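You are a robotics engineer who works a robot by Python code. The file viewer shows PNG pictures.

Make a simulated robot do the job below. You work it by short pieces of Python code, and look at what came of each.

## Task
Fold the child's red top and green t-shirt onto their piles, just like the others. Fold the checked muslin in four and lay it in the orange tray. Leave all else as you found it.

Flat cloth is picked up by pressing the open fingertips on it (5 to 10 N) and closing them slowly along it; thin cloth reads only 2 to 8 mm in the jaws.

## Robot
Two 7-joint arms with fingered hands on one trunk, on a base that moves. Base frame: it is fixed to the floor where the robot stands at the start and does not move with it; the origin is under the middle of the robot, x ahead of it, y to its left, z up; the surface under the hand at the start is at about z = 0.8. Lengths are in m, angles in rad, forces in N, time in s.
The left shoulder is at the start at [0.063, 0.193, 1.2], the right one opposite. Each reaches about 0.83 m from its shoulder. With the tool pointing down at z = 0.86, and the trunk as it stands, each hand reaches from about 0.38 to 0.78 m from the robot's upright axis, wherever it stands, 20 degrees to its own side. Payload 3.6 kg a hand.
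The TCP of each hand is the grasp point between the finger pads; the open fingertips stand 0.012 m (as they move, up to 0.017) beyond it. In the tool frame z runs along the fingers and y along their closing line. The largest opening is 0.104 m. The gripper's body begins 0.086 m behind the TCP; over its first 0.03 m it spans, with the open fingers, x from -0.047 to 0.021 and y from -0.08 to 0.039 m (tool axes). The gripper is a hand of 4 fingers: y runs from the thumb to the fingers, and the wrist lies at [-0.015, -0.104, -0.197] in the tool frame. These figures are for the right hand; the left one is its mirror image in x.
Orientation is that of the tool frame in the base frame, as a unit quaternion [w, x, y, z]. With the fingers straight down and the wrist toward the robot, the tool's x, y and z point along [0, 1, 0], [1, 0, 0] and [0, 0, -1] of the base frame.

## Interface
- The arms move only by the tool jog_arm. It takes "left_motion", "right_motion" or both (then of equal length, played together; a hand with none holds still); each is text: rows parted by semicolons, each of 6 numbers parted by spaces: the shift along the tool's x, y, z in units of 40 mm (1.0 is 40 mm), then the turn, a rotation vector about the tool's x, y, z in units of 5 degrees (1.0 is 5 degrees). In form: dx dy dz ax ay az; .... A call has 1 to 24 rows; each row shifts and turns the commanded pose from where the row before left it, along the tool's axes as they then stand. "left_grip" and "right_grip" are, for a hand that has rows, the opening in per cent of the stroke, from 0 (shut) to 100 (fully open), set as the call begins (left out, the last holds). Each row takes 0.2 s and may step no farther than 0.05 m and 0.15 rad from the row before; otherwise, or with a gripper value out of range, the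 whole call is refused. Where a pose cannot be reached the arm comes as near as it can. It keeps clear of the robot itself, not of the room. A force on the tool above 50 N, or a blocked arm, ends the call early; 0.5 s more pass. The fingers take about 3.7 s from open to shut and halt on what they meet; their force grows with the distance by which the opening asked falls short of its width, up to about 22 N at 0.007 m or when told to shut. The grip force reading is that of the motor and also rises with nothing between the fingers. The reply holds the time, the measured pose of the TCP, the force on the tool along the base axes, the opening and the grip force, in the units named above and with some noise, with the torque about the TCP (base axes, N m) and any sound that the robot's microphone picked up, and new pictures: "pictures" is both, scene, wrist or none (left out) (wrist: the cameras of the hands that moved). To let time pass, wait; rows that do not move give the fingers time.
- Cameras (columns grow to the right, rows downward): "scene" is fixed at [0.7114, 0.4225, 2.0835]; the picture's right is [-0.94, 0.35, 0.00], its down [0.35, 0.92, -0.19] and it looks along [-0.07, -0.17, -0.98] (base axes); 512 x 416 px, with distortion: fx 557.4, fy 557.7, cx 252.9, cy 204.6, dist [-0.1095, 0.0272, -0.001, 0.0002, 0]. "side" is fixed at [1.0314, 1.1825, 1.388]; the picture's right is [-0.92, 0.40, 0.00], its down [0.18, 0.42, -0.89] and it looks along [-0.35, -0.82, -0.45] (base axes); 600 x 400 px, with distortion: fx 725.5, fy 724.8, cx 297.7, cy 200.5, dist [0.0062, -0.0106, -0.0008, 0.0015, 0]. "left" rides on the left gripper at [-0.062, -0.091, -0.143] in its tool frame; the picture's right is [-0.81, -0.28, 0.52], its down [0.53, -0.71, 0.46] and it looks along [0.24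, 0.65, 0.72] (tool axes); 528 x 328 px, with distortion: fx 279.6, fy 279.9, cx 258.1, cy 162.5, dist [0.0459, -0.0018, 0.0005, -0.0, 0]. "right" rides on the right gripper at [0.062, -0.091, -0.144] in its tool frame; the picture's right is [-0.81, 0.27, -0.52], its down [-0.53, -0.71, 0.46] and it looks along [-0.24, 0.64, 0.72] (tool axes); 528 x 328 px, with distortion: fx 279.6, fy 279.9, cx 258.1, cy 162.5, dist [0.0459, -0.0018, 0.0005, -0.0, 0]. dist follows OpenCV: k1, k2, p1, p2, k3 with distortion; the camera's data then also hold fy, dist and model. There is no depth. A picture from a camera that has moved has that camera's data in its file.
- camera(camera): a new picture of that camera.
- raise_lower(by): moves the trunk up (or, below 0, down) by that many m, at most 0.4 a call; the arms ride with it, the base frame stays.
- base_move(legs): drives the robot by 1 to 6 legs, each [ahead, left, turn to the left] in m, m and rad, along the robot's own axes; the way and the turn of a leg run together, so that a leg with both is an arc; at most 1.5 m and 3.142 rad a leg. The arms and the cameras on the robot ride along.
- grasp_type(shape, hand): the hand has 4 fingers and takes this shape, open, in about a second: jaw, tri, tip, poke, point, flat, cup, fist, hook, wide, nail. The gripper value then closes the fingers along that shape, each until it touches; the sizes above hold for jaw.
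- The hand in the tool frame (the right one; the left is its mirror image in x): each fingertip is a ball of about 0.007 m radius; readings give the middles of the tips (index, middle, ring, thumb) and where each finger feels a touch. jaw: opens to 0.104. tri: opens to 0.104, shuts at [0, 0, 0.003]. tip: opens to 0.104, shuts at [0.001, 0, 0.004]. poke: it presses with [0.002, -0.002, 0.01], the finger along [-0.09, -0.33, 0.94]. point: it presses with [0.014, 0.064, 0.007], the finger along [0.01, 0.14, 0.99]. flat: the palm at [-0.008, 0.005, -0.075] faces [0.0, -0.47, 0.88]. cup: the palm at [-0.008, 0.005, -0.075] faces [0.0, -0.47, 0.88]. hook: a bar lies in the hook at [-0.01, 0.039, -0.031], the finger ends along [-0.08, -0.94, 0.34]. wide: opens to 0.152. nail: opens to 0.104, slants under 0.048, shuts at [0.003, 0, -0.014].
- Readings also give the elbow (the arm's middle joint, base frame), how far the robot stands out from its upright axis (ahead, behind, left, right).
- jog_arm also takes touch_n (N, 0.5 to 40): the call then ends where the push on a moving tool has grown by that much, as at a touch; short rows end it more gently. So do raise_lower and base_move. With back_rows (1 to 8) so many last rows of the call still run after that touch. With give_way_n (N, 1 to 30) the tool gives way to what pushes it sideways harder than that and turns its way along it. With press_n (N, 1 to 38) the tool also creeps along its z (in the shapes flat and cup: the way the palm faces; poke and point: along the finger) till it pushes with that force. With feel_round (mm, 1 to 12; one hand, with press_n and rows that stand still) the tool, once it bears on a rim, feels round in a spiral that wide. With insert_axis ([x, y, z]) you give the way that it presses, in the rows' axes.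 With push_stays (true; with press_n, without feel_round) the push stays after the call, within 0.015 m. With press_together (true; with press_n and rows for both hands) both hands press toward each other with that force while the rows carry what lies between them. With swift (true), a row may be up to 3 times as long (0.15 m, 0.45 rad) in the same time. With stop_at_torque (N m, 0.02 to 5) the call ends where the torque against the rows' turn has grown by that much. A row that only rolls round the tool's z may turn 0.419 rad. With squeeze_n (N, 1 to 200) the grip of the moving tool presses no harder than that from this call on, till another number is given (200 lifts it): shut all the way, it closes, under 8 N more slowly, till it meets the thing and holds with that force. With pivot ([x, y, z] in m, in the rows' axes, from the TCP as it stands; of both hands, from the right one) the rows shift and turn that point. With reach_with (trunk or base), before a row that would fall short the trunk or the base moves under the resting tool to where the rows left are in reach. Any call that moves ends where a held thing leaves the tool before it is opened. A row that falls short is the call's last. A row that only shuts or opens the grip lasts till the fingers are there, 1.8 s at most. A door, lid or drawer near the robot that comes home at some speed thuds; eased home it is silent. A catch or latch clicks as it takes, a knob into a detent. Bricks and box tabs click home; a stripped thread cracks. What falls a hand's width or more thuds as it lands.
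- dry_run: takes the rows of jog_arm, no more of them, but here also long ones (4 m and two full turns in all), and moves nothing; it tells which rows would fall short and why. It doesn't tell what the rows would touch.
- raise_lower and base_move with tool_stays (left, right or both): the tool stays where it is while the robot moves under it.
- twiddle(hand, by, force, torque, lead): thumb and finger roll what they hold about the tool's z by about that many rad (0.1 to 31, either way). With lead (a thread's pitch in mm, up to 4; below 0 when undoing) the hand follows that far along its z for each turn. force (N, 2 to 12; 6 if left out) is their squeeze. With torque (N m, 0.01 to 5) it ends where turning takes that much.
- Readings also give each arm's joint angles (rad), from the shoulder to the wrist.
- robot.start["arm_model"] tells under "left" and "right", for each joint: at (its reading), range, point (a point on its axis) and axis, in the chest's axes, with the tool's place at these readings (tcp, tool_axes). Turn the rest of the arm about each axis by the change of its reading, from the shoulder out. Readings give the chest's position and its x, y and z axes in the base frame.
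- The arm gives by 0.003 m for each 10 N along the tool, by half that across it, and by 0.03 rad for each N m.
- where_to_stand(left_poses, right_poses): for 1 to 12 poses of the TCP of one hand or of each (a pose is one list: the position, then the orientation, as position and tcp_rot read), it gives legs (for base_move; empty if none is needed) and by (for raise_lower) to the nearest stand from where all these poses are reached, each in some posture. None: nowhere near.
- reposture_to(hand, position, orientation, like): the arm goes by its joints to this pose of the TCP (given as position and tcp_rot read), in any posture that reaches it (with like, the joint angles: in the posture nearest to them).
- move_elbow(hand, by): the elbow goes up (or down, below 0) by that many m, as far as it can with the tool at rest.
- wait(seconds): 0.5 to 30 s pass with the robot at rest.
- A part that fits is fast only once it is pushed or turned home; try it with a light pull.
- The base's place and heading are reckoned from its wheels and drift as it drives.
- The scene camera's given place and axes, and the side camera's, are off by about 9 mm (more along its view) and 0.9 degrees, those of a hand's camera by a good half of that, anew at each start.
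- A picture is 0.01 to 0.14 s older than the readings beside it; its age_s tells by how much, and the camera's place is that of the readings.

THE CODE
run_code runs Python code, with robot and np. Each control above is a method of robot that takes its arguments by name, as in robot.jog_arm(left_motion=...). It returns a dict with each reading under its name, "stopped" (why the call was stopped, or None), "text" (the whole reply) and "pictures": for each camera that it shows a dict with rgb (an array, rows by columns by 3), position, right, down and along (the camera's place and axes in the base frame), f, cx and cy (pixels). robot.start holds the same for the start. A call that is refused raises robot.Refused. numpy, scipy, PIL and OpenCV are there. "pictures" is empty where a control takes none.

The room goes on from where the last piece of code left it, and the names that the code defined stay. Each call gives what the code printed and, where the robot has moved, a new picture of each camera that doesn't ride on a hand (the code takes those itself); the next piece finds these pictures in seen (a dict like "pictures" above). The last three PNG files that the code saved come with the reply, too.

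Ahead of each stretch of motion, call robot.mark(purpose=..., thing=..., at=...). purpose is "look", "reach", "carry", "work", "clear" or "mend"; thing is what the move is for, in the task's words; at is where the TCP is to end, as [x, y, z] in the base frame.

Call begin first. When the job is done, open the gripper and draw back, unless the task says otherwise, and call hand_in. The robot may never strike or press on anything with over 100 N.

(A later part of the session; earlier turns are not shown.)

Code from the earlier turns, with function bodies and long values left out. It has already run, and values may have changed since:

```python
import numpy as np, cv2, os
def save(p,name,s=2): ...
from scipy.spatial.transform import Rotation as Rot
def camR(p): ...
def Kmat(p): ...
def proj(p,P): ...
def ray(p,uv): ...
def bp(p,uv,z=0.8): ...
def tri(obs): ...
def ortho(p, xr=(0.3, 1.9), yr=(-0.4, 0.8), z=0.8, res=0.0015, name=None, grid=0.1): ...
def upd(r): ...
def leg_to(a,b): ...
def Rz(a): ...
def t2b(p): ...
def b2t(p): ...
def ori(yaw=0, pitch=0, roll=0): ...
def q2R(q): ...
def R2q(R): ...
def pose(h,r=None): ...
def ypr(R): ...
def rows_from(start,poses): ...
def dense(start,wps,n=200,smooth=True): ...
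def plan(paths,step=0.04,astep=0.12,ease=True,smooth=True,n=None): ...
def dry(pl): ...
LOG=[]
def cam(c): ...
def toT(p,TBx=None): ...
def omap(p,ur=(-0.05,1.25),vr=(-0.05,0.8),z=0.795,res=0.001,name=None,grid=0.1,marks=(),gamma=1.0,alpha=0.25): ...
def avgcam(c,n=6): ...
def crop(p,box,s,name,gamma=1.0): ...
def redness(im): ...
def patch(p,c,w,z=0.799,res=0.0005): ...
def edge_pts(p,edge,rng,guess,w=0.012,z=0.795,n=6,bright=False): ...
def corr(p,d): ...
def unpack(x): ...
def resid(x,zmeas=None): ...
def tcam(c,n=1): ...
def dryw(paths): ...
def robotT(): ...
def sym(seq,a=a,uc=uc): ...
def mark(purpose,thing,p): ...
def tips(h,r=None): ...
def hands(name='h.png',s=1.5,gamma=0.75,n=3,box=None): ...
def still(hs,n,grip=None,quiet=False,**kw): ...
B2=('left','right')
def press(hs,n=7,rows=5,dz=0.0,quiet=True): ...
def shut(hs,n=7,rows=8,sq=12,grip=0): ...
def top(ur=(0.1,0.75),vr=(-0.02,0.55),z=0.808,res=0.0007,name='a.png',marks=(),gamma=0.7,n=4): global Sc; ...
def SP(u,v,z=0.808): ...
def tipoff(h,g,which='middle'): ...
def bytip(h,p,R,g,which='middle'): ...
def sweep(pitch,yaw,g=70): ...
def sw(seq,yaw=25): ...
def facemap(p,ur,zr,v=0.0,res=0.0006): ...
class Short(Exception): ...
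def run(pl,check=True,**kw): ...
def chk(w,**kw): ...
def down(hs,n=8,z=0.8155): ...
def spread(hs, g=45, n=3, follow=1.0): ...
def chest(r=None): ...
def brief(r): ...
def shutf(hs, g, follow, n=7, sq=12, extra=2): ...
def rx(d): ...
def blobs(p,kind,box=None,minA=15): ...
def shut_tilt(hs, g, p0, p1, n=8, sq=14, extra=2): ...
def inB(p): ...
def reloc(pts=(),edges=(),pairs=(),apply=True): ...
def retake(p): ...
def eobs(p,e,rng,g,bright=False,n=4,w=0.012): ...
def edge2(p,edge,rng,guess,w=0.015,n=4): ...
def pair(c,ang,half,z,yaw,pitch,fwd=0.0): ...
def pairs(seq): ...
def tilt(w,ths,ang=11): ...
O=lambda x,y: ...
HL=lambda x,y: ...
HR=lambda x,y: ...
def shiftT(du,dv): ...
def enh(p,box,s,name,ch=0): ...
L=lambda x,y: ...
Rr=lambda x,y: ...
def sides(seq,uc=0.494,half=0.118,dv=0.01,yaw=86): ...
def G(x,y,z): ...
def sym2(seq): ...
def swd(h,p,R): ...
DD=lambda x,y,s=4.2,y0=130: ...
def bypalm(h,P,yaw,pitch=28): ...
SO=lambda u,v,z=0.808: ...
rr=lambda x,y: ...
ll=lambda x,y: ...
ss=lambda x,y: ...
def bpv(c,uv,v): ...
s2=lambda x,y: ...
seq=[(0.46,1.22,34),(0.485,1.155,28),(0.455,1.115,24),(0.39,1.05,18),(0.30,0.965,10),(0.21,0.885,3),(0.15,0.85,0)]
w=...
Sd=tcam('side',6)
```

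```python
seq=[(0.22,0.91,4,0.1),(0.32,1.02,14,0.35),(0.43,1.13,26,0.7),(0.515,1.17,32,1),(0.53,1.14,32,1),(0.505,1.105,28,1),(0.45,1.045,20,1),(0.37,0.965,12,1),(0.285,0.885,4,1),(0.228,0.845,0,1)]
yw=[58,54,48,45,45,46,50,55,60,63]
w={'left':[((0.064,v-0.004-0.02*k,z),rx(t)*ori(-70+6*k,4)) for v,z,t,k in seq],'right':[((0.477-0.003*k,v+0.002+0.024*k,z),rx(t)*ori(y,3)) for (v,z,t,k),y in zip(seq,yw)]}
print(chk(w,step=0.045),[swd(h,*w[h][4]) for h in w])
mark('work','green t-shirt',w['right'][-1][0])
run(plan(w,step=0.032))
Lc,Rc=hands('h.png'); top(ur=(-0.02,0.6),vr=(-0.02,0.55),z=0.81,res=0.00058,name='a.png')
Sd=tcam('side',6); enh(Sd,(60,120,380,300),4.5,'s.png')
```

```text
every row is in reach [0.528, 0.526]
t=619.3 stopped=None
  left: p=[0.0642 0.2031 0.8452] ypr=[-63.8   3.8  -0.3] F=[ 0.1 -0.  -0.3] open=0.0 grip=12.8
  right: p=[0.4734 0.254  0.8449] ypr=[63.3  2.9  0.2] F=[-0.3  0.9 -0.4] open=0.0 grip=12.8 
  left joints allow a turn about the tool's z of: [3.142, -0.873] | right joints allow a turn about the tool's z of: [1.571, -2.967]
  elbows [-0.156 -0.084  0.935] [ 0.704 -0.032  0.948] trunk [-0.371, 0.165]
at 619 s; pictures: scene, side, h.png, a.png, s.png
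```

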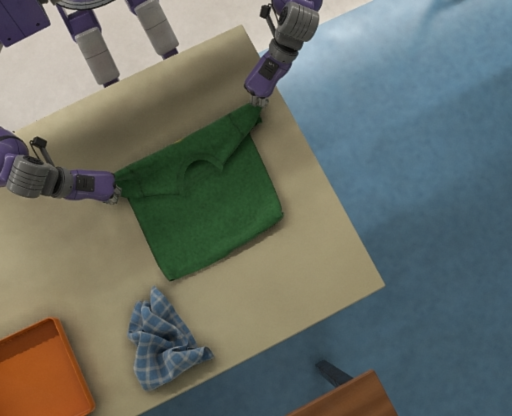

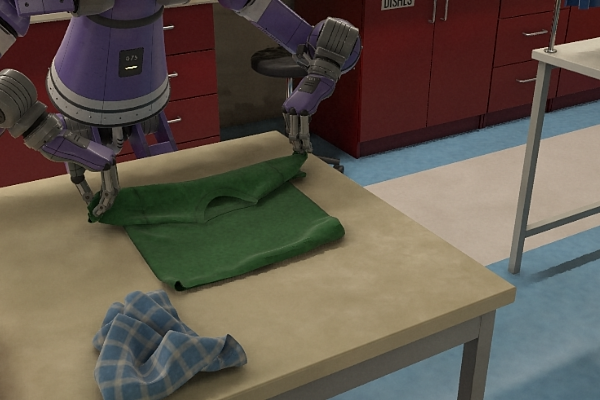

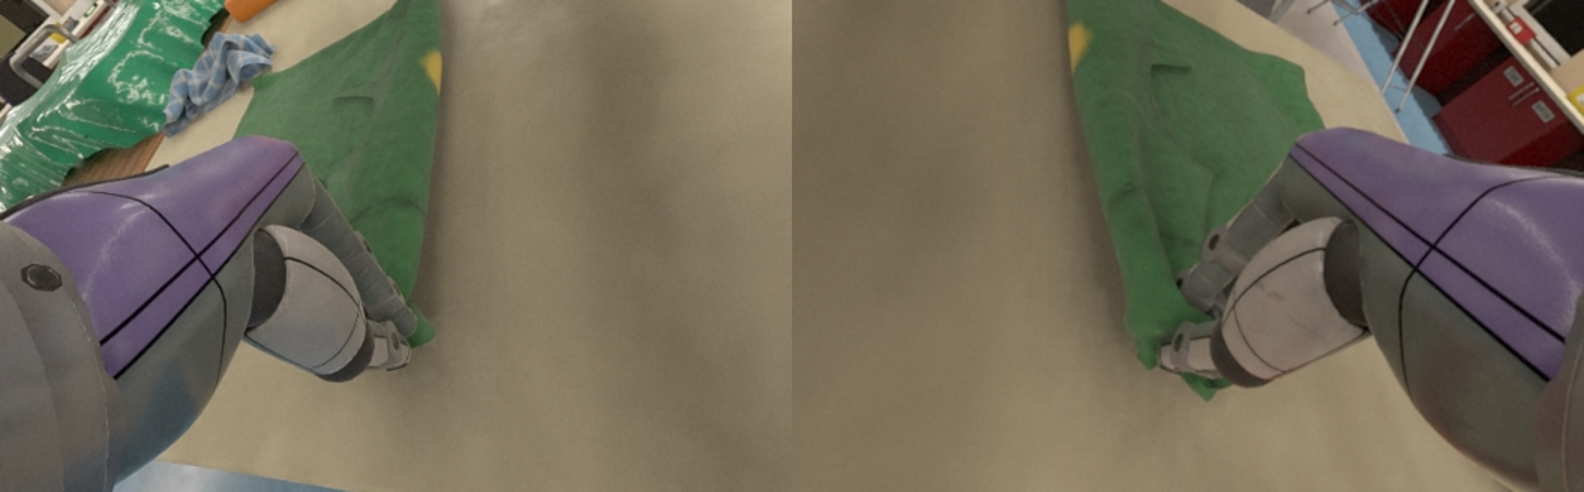

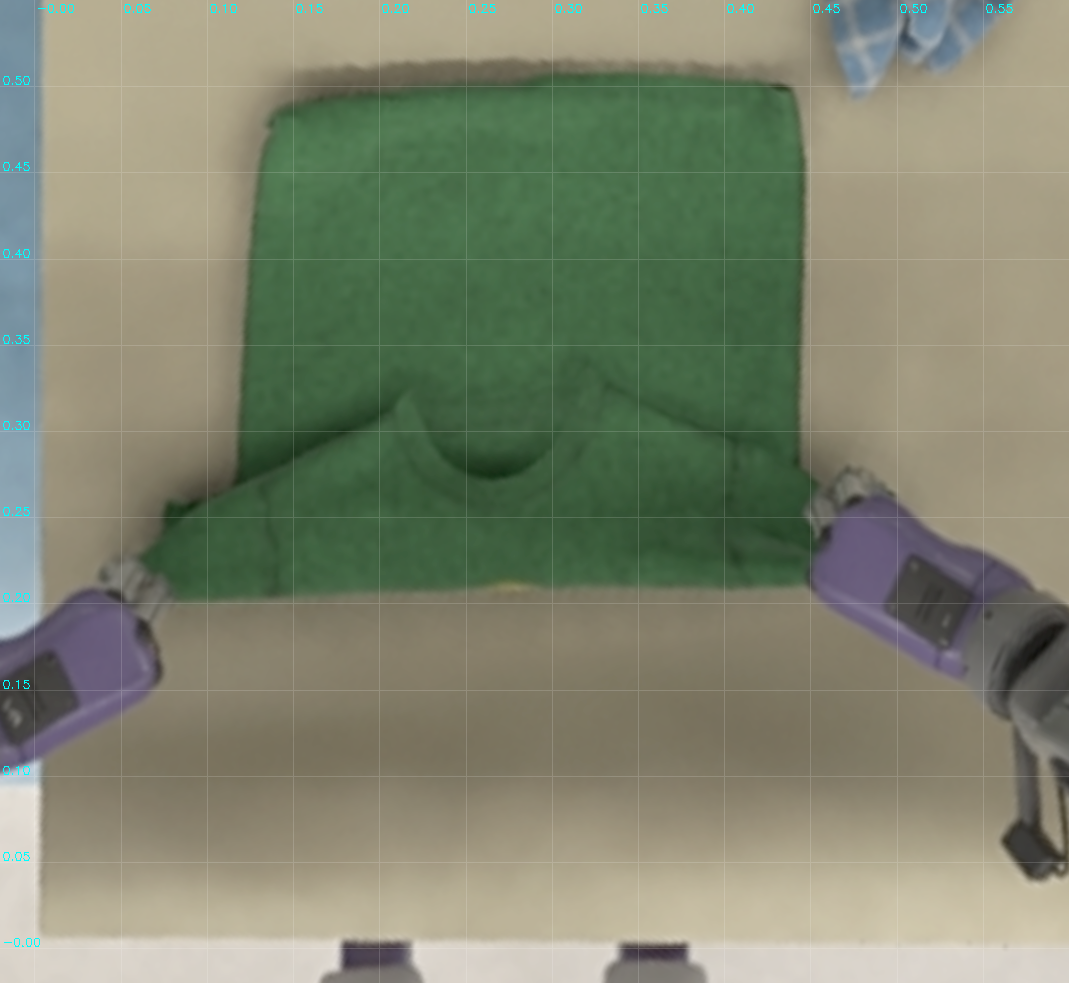

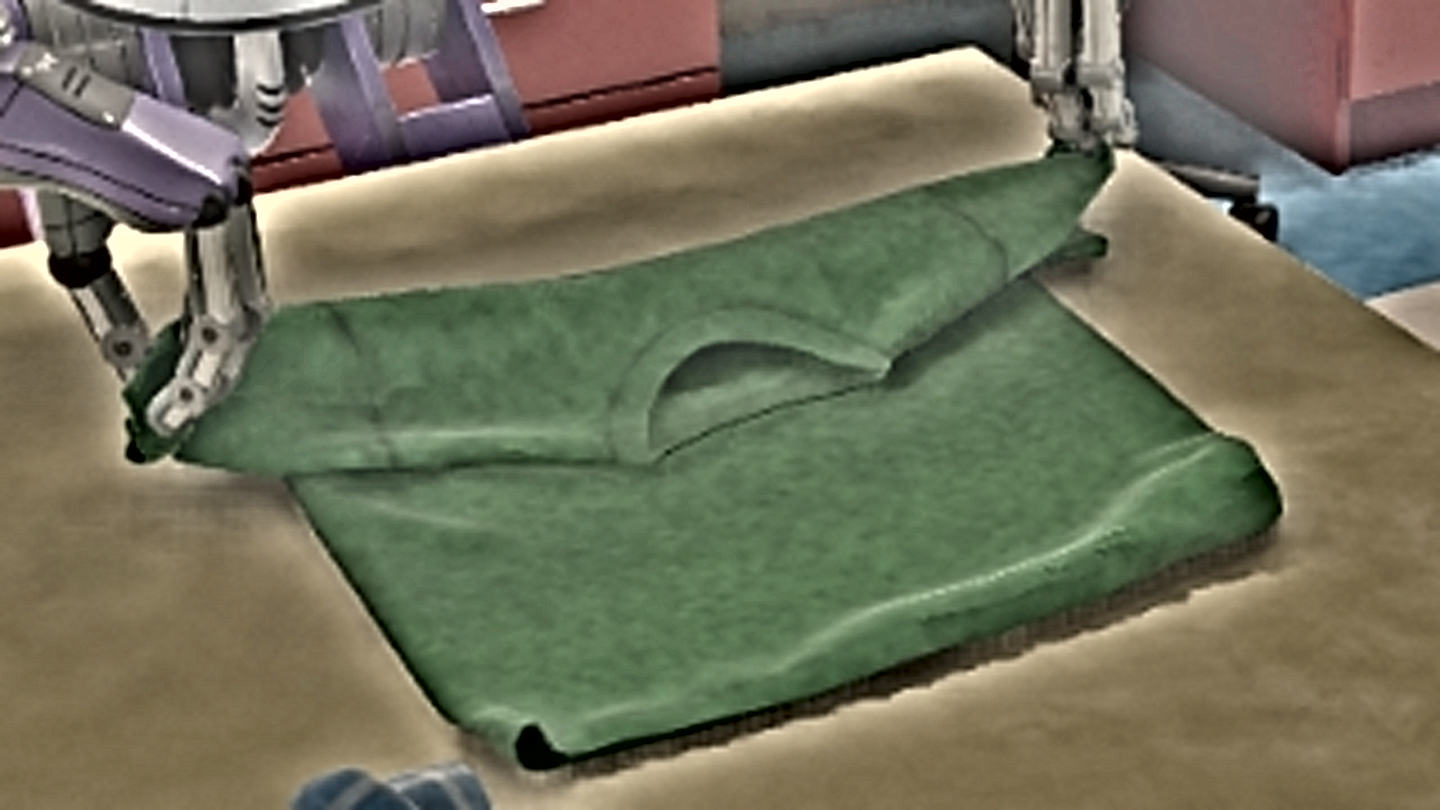

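```python
w={'left':[((0.064,0.188,0.835),ori(-64,4)),((0.064,0.176,0.826),ori(-64,4))],'right':[((0.473,0.24,0.835),ori(62,3)),((0.473,0.229,0.827),ori(62,3))]}
mark('work','green t-shirt',w['right'][-1][0])
run(plan(w,step=0.012),quiet=True)
mark('clear','green t-shirt',(0.44,0.25,0.90))
still(B2,4,grip=32,quiet=True)
w={'left':[((0.062,0.176,0.86),ori(-62,4)),((0.10,0.21,0.90),ori(-35,5))],'right':[((0.476,0.229,0.86),ori(60,3)),((0.45,0.245,0.90),ori(35,5))]}
run(plan(w,step=0.03),grip={'left':32,'right':32})
Lc,Rc=hands('h.png'); top(ur=(-0.02,0.6),vr=(-0.02,0.55),z=0.81,res=0.00058,name='a.png')
Sd=tcam('side',6); enh(Sd,(60,120,380,300),4.5,'s.png')
```

```text
t=624.4 stopped=None
  left: p=[0.0998 0.2099 0.8999] ypr=[-35.    4.9   0.4] F=[-0.  -0.1 -0.1] open=0.0321 grip=0.1
  right: p=[0.4498 0.2453 0.9005] ypr=[34.8  5.2  0.2] F=[ 0.3  0.7 -0.2] open=0.0332 grip=0.1 
  left joints allow a turn about the tool's z of: [3.84, 0.0] | right joints allow a turn about the tool's z of: [0.349, -3.665]
  elbows [-0.142 -0.06   0.926] [ 0.701 -0.032  0.944] trunk [-0.371, 0.165]
at 624 s; pictures: scene, side, h.png, a.png, s.png
```

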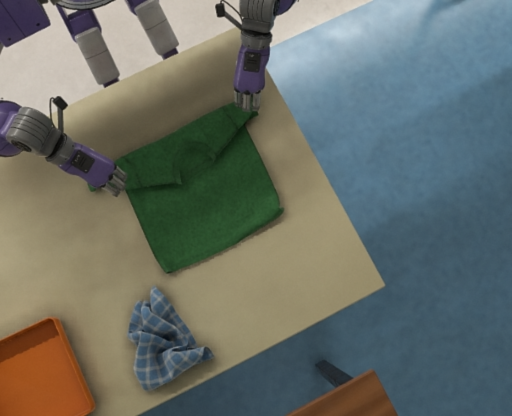

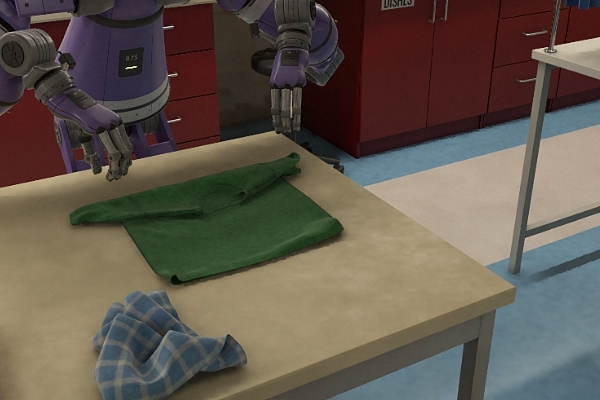

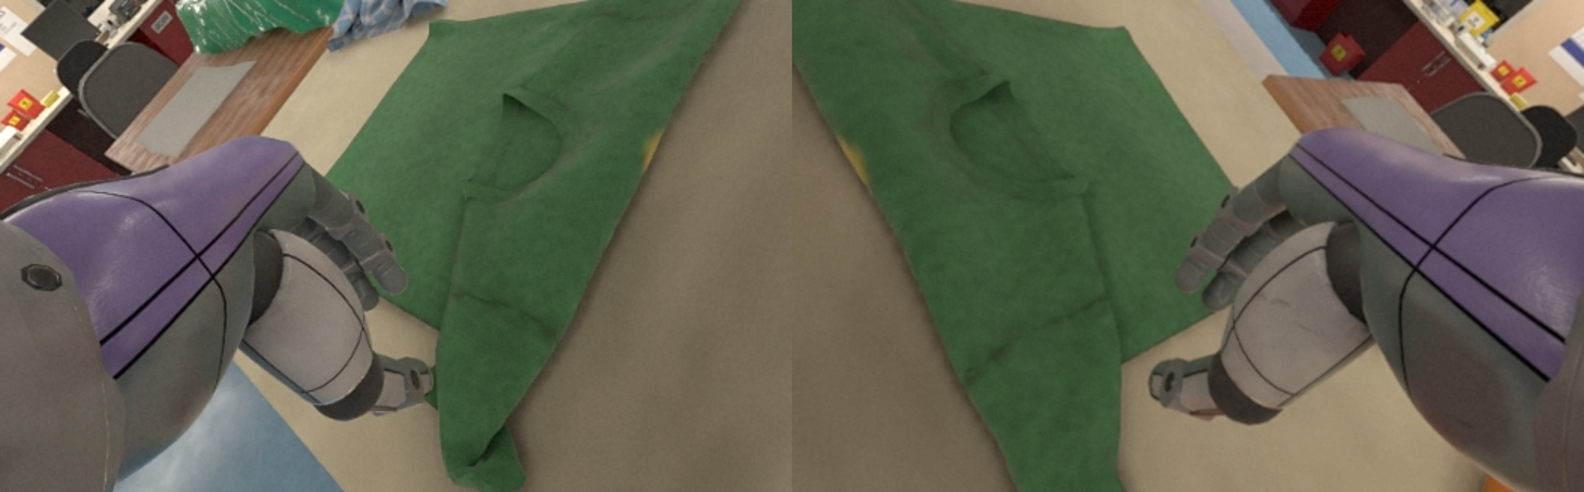

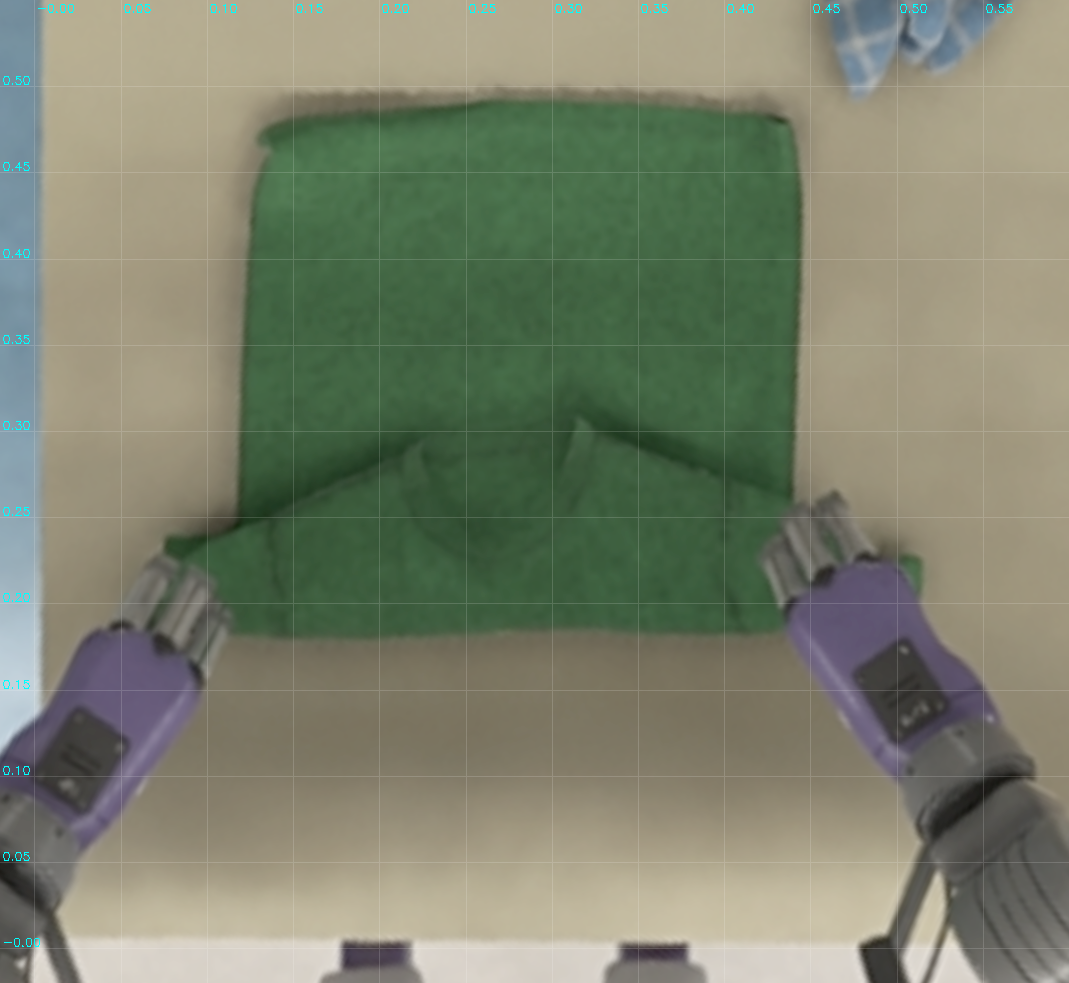

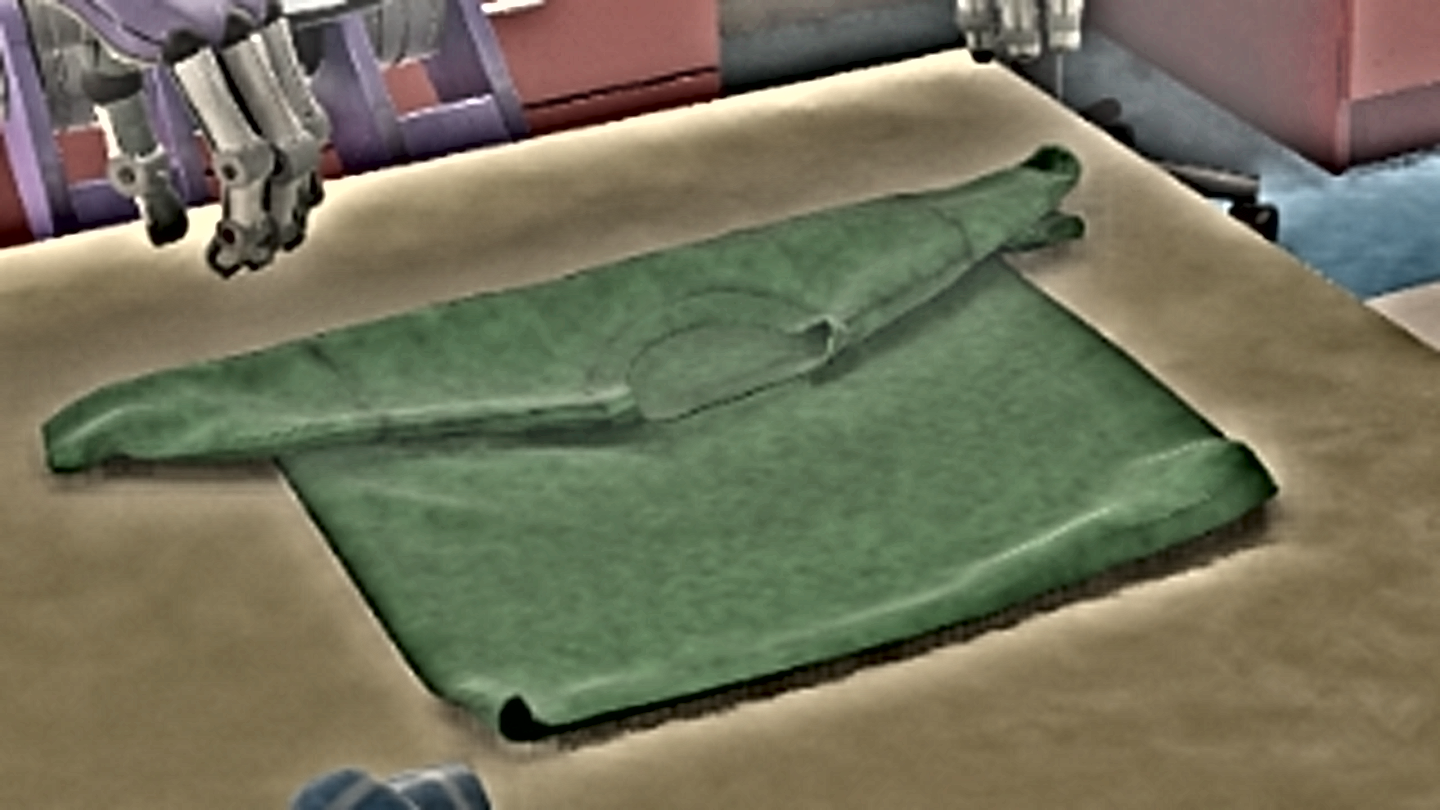

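```python
s3=lambda x,y:(Sd,np.array([x/4.5+60,y/4.5+120]))
for nm,o in dict(Ltip=[HL(467,182),HR(1008,82),s3(828,335)],Rtip=[HL(503,94),HR(1078,178),s3(630,392)],Lseam=[HL(452,293),s3(968,258)],Rseam=[HR(1108,297),s3(360,418)],
   Lband=[HL(467,197),s3(845,322)],Rband=[HR(1087,195),s3(592,392)],hemR=[HL(430,24),s3(515,700)],hemL=[HR(1125,27),s3(1277,490)],undL=[HL(440,332),s3(1003,255)],undR=[HR(1122,362),s3(277,458)]).items():
    X,e=tri(o); print(nm,np.round(X,4),np.round(e,4))
enh(Lc,(250,30,480,328),3.5,'l.png'); enh(Rc,(40,30,270,328),3.5,'r.png')
```

```text
Ltip [0.2267 0.2953 0.8186] [0.0028 0.0018 0.0018]
Rtip [0.3154 0.3069 0.8202] [0.002  0.003  0.0017]
Lseam [0.1413 0.2538 0.8157] [0.002 0.002]
Rseam [0.4088 0.2725 0.8207] [0.0016 0.0016]
Lband [0.2139 0.2854 0.8175] [0.0014 0.0014]
Rband [0.331  0.3026 0.8219] [0.003 0.003]
hemR [0.4303 0.4792 0.8157] [0.0007 0.0007]
hemL [0.1336 0.4826 0.8133] [0.001 0.001]
undL [0.1181 0.2486 0.8101] [0.0011 0.0011]
undR [0.4433 0.2664 0.8088] [0.0014 0.0014]
at 624 s; pictures: l.png, r.png
```

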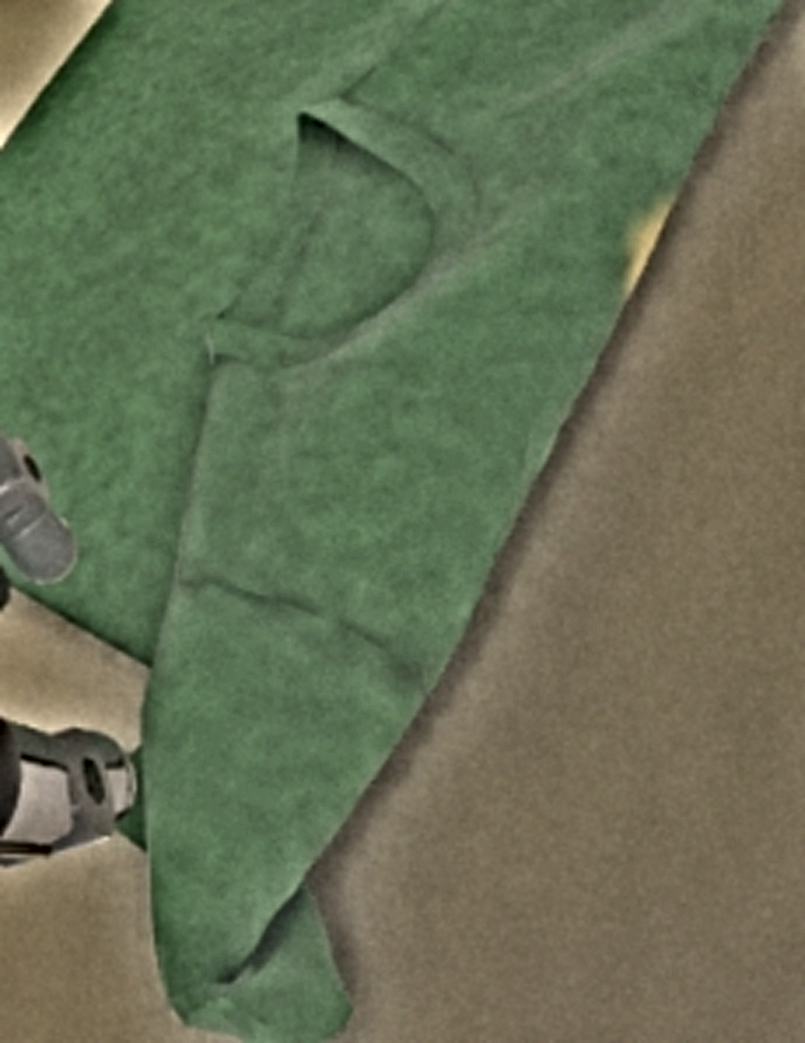

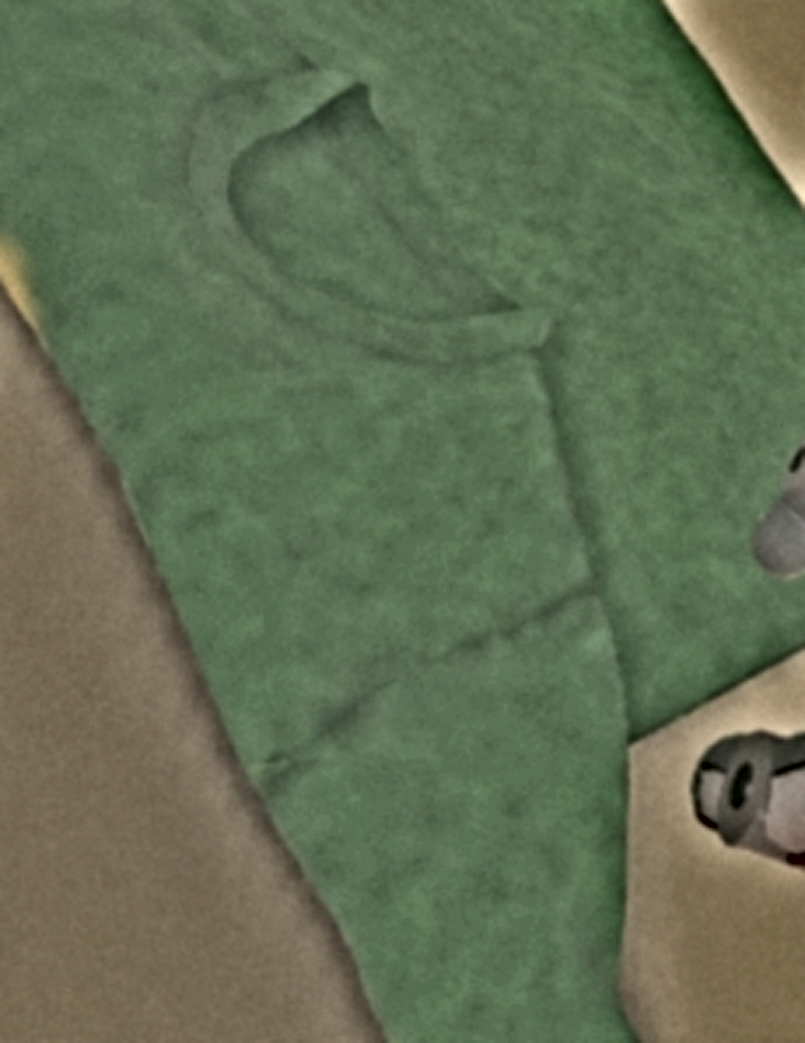

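```python
g=34
TH={'left':np.array([0.177,0.240,0.8120]),'right':np.array([0.374,0.256,0.8122])}; YW={'left':-6,'right':8}
w={}
for h in B2:
    R=ori(YW[h],5); p,_=bytip(h,TH[h],R,g,'thumb')
    w[h]=[(p+np.array([-0.018 if h=='left' else 0.018,-0.008,0.05]),ori(YW[h]*2,5)),(p+np.array([0,0,0.02]),R),(p,R)]
    print(h,p,swd(h,p,R))
print(chk(w))
mark('reach','green t-shirt',w['right'][-1][0])
run(plan(w,step=0.02),grip={'left':g,'right':g},hold=2)
for h in B2: print(np.round(tips(h),4))
Lc,Rc=hands('h.png'); Sd=tcam('side',6); enh(Sd,(100,130,320,260),6,'s.png')
```

```text
left [0.1796 0.2647 0.8172] 0.304
right [0.3705 0.2806 0.8174] 0.307
every row is in reach
t=626.7 stopped=None
  left: p=[0.1801 0.2639 0.8185] ypr=[-6.1  4.9 -0.3] F=[ 0.2 -0.   0.6] open=0.0351 grip=0.1
  right: p=[0.3708 0.2799 0.8175] ypr=[ 8.4  4.6 -0.2] F=[0.1 0.8 2.4] open=0.0354 grip=0.1 
  left joints allow a turn about the tool's z of: [4.189, -1.222] | right joints allow a turn about the tool's z of: [1.222, -4.189]
  elbows [-0.038 -0.021  0.865] [ 0.602 -0.001  0.875] trunk [-0.371, 0.165]
[[0.1892 0.2871 0.8164]
 [0.1717 0.2892 0.8162]
 [0.1542 0.2914 0.8202]
 [0.1774 0.2394 0.8132]]
[[0.3617 0.3042 0.8155]
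 [0.3781 0.3061 0.8159]
 [0.3932 0.3083 0.8199]
 [0.3738 0.2549 0.8122]]
at 627 s; pictures: scene, side, h.png, s.png
```

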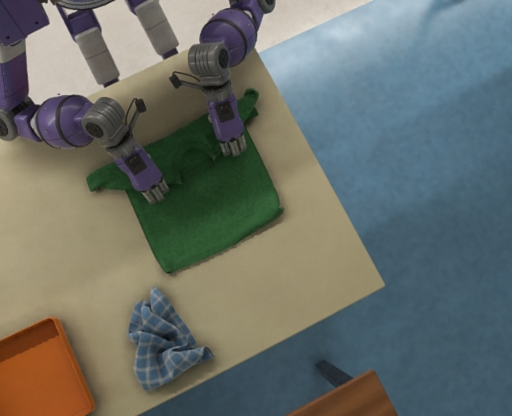

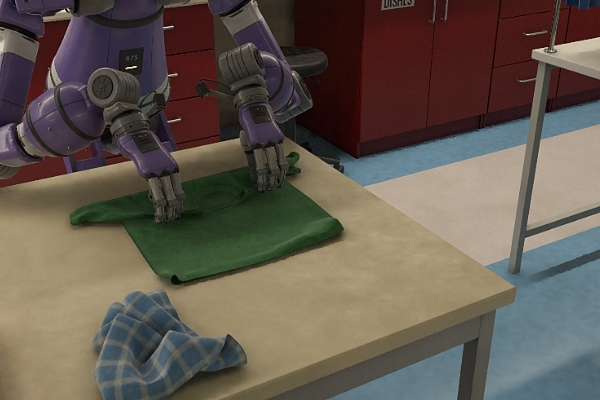

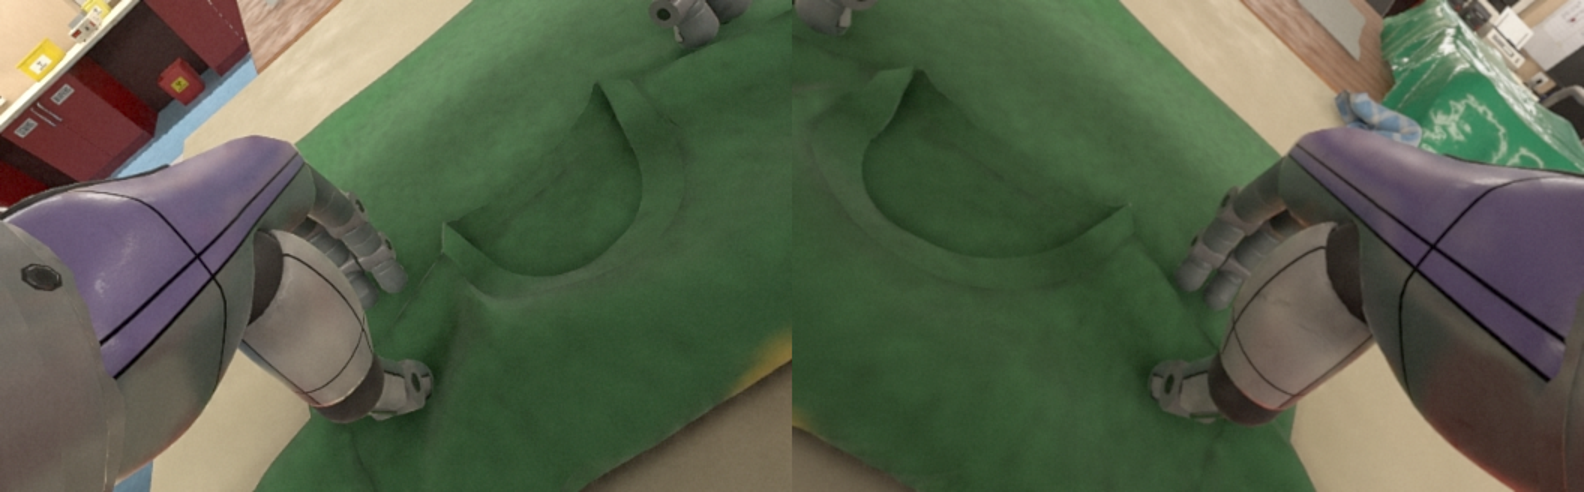

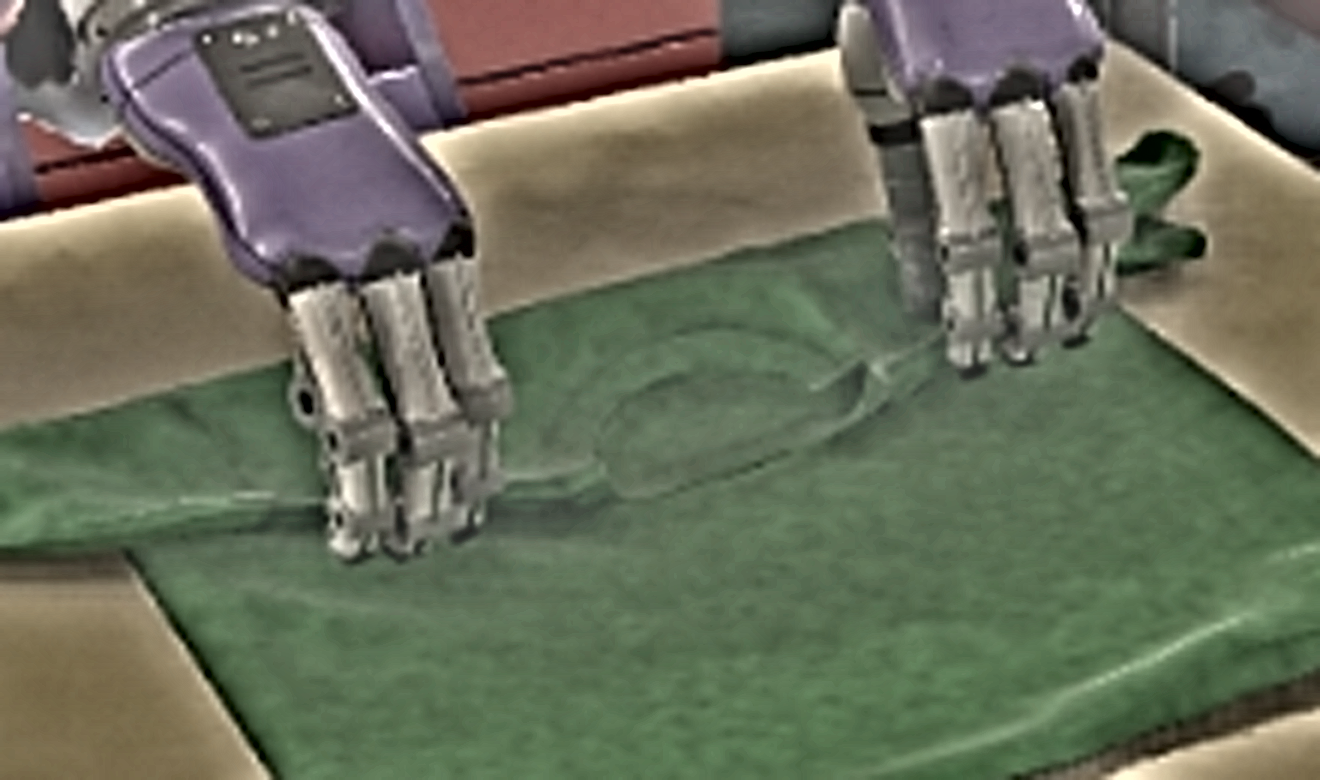

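```python
def shut_thumb(hs,g,dz=0.0025,pmax=9,sq=12,extra=2,zth=None):
    k=max(2,int(round(g/100*3.7/0.2))); pl={}
    for h in hs:
        p,R=pose(h); y0=0.0075+0.052*g/100; T=p+R.apply([0,-y0,0.003]); yw,p0,_=ypr(R); pl[h]=[]
        if zth is not None: T[2]=zth
        for i in range(1,k+1):
            y=y0+(0.0075-y0)*i/k; pt=min(pmax,np.degrees(np.arctan((dz+0.001)/(2*y))))
            Ri=R*Rot.from_euler('x',-np.radians(pt-p0))
            pl[h].append((T-Ri.apply([0,-y,0.003]),Ri))
        pl[h]+=[pl[h][-1]]*extra
    r=upd(robot.jog_arm(**{h+'_motion':rows_from(pose(h),pl[h]) for h in hs},**{h+'_grip':0 for h in hs},squeeze_n=sq)); LOG.append(r['text'])
    for h in hs: print('shut',h,'p',np.round(pose(h)[0],4),ypr(pose(h)[1]),'open',r[h+'_opening'],'grip',r[h+'_grip_force'],'F',r[h+'_contact_force'],r['stopped'])
    return r
mark('work','green t-shirt',(0.374,0.07,0.83))
shut_thumb(B2,g,zth=0.8120)
w={}
for h in B2:
    p,R=pose(h); w[h]=[(p+np.array([0,-0.004,0.02]),R),(p+np.array([0,-0.018,0.048]),rx(-6)*R)]
run(plan(w,step=0.02))
Lc,Rc=hands('h.png'); Sd=tcam('side',6); enh(Sd,(60,120,380,300),4.5,'s.png')
```

```text
shut left p [0.1781 0.2465 0.8169] [-6.1  9.1 -0.3] open 0.0 grip 6.1 F [0.8, -0.3, 3.1] None
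shut right p [0.3735 0.262  0.8174] [ 8.1  9.4 -0.2] open 0.0 grip 11.4 F [-0.1, 0.7, 4.6] None
t=630.1 stopped=None
  left: p=[0.1785 0.2286 0.8637] ypr=[-6.1  3.3 -0.8] F=[ 0.   0.1 -0.1] open=0.0 grip=2.7
  right: p=[0.3738 0.2445 0.8632] ypr=[7.9 3.4 0.5] F=[ 0.3  0.8 -0.4] open=0.0 grip=12.3 
  left joints allow a turn about the tool's z of: [4.363, -0.175] | right joints allow a turn about the tool's z of: [0.349, -4.363]
  elbows [-0.031 -0.011  0.866] [0.599 0.007 0.877] trunk [-0.371, 0.165]
at 631 s; pictures: scene, side, h.png, s.png
```

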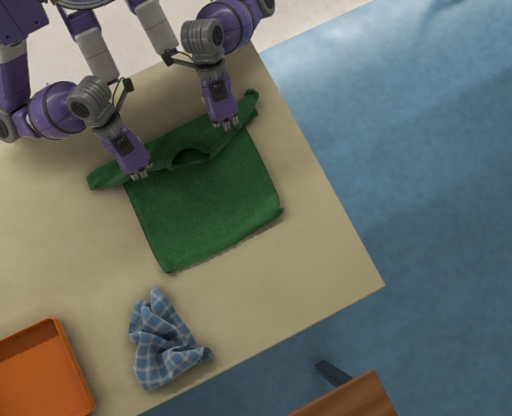

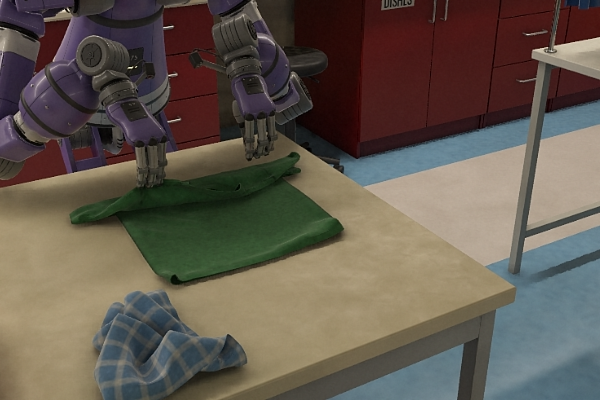

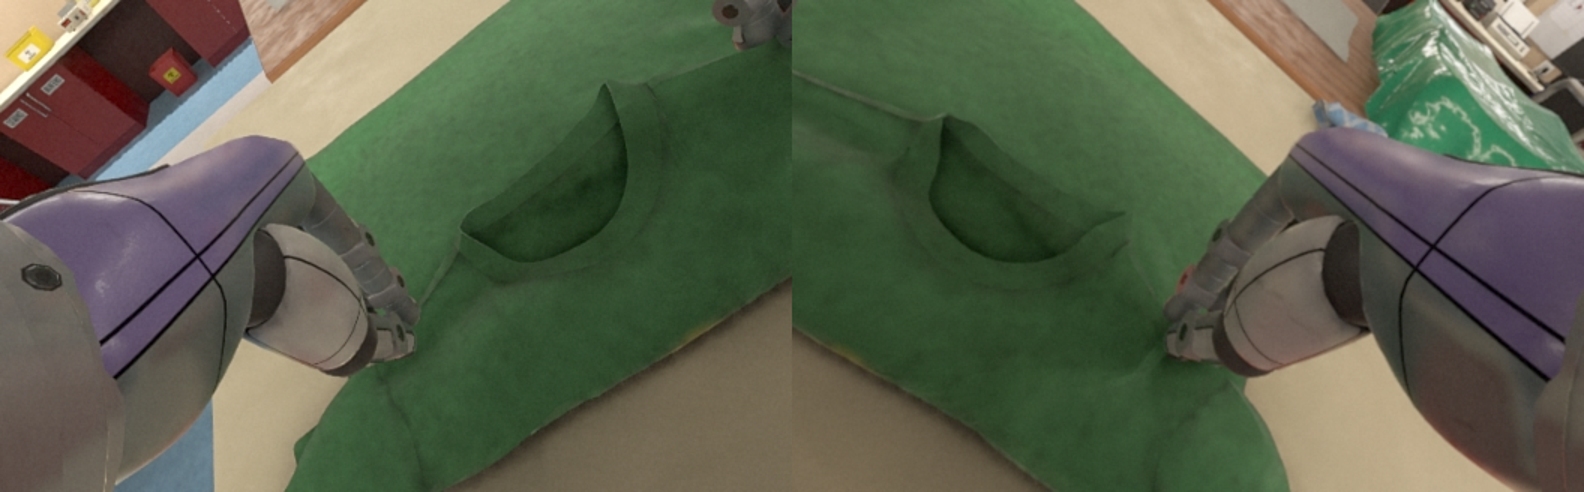

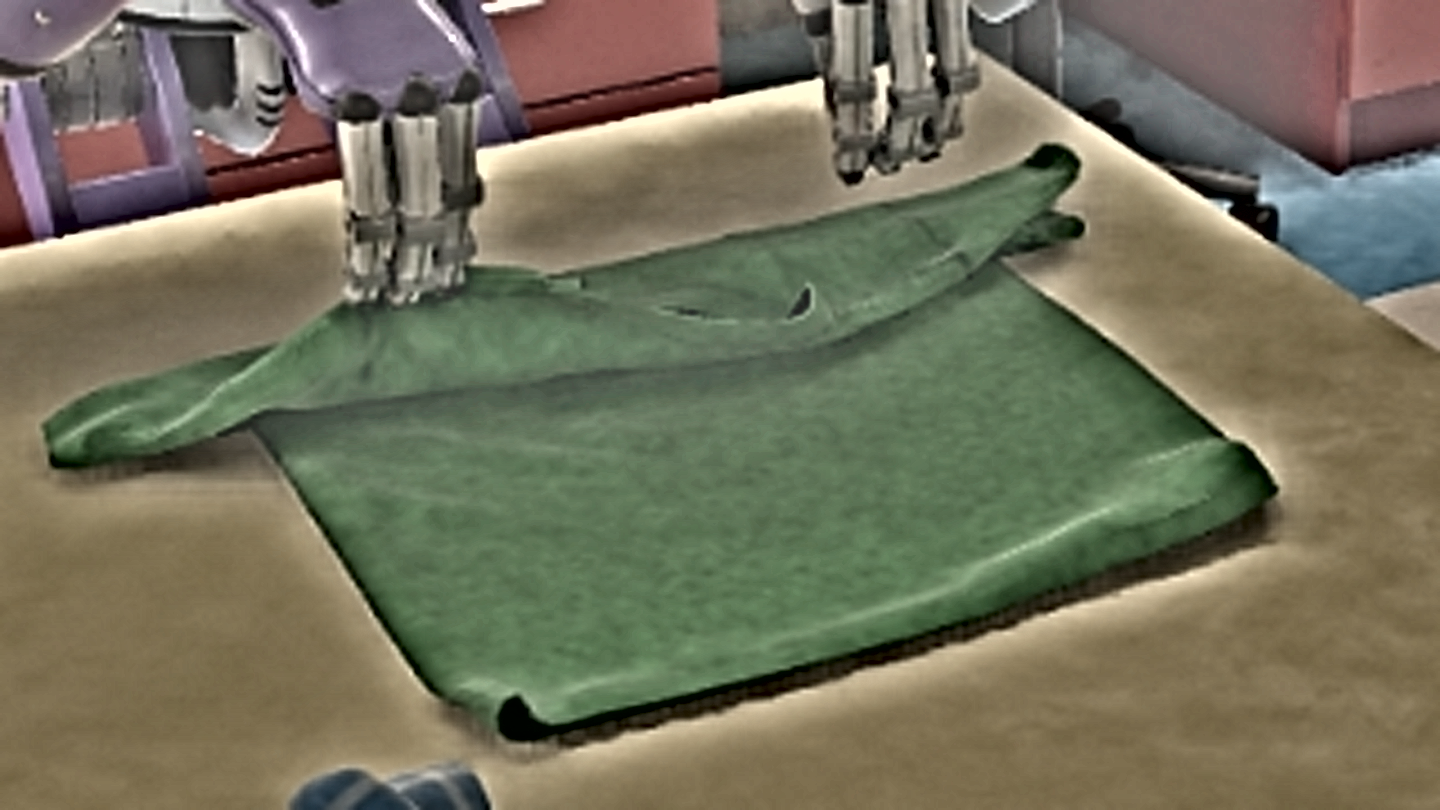

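```python
for nm,o in dict(Ltip=[HL(463,218),HR(945,115),s3(810,288)],Lband=[HL(460,243),HR(922,118),s3(835,300)],Lseam=[HL(378,366),s3(966,256)]).items():
    X,e=tri(o); print(nm,np.round(X,4),np.round(e,4))
for z in (0.815,0.825): print(z,[np.round(bp(*HR(*q),z),3).tolist() for q in [(880,105),(835,87),(795,70)]],np.round(bp(*HL(422,303),z),3))
enh(Sd,(220,150,310,210),14,'s.png')
```

```text
Ltip [0.2289 0.2816 0.8334] [0.0028 0.0017 0.0034]
Lband [0.2186 0.2789 0.8232] [0.0037 0.0016 0.0052]
Lseam [0.1408 0.2496 0.8131] [0.0033 0.0033]
0.815 [[0.201, 0.275, 0.815], [0.185, 0.268, 0.815], [0.172, 0.263, 0.815]] [0.184 0.264 0.815]
0.825 [[0.208, 0.268, 0.825], [0.193, 0.261, 0.825], [0.18, 0.256, 0.825]] [0.186 0.257 0.825]
at 631 s; pictures: s.png
```

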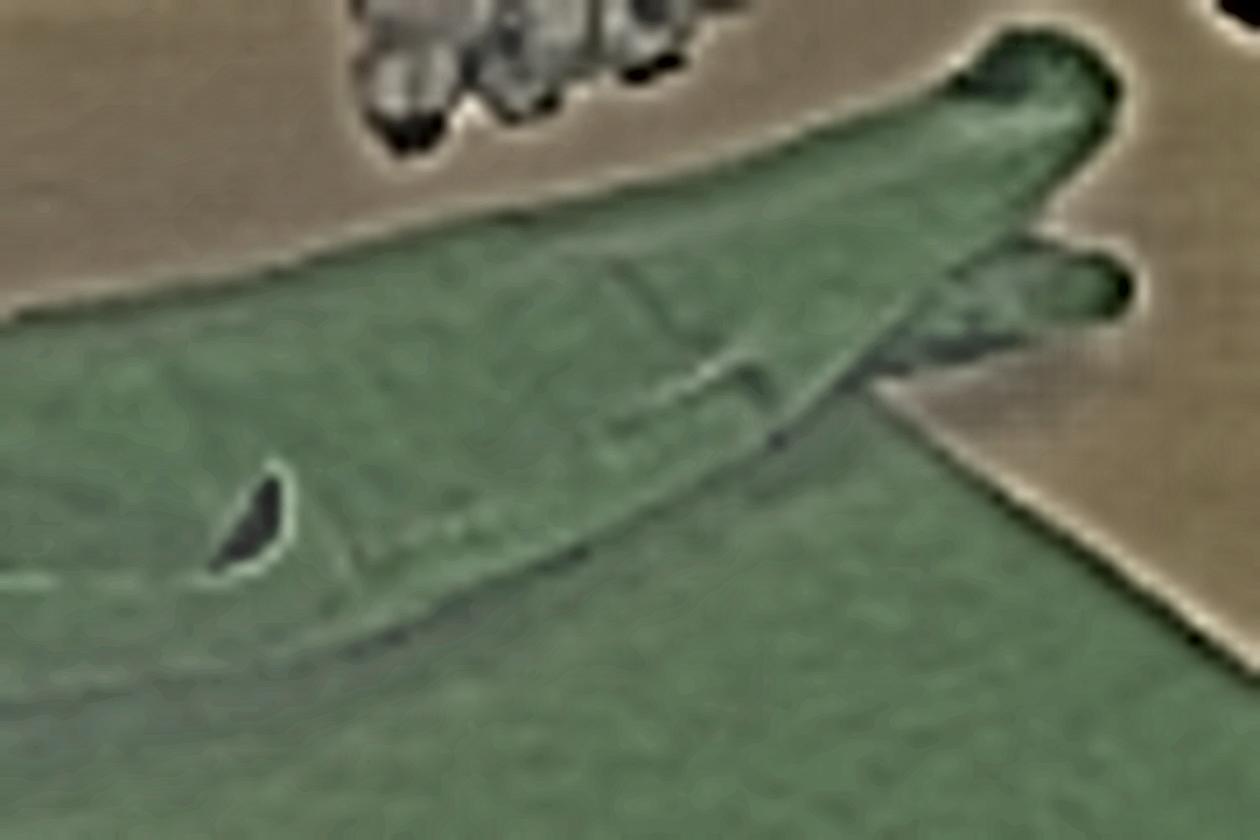

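```python
g=42; R=ori(-9,3.5); p,_=bytip('left',(0.189,0.231,0.8120),R,g,'thumb')
mark('mend','green t-shirt',p)
w={'left':[(p+np.array([-0.008,-0.012,0.043]),R),(p+np.array([0,0,0.025]),R)]}
run(plan(w,n=7),grip={'left':g},quiet=True)
run(plan({'left':[(p,R)]},step=0.015),hold=1); print(np.round(tips('left'),4))
shut_thumb(['left'],g,dz=0.002,zth=0.8120,extra=3)
Lc,Rc=hands('h.png')
```

```text
t=633.8 stopped=None
  left: p=[0.193  0.2596 0.8182] ypr=[-9.2  3.4  0.1] F=[ 0.1 -0.3  3.4] open=0.0432 grip=0.1
  right: p=[0.3738 0.2444 0.8632] ypr=[7.9 3.5 0.5] F=[ 0.2  0.7 -0.3] open=0.0 grip=12.4 
  left joints allow a turn about the tool's z of: [4.189, -1.222]
  elbows [-0.031 -0.014  0.864] [0.599 0.008 0.877] trunk [-0.371, 0.165]
[[0.2042 0.2878 0.816 ]
 [0.1864 0.2902 0.8162]
 [0.1713 0.2923 0.8197]
 [0.1891 0.2303 0.8135]]
shut left p [0.1904 0.2385 0.8177] [-9.3  9.1 -0. ] open 0.0 grip 12.6 F [0.6, 0.3, 5.3] None
at 636 s; pictures: scene, side, h.png
```

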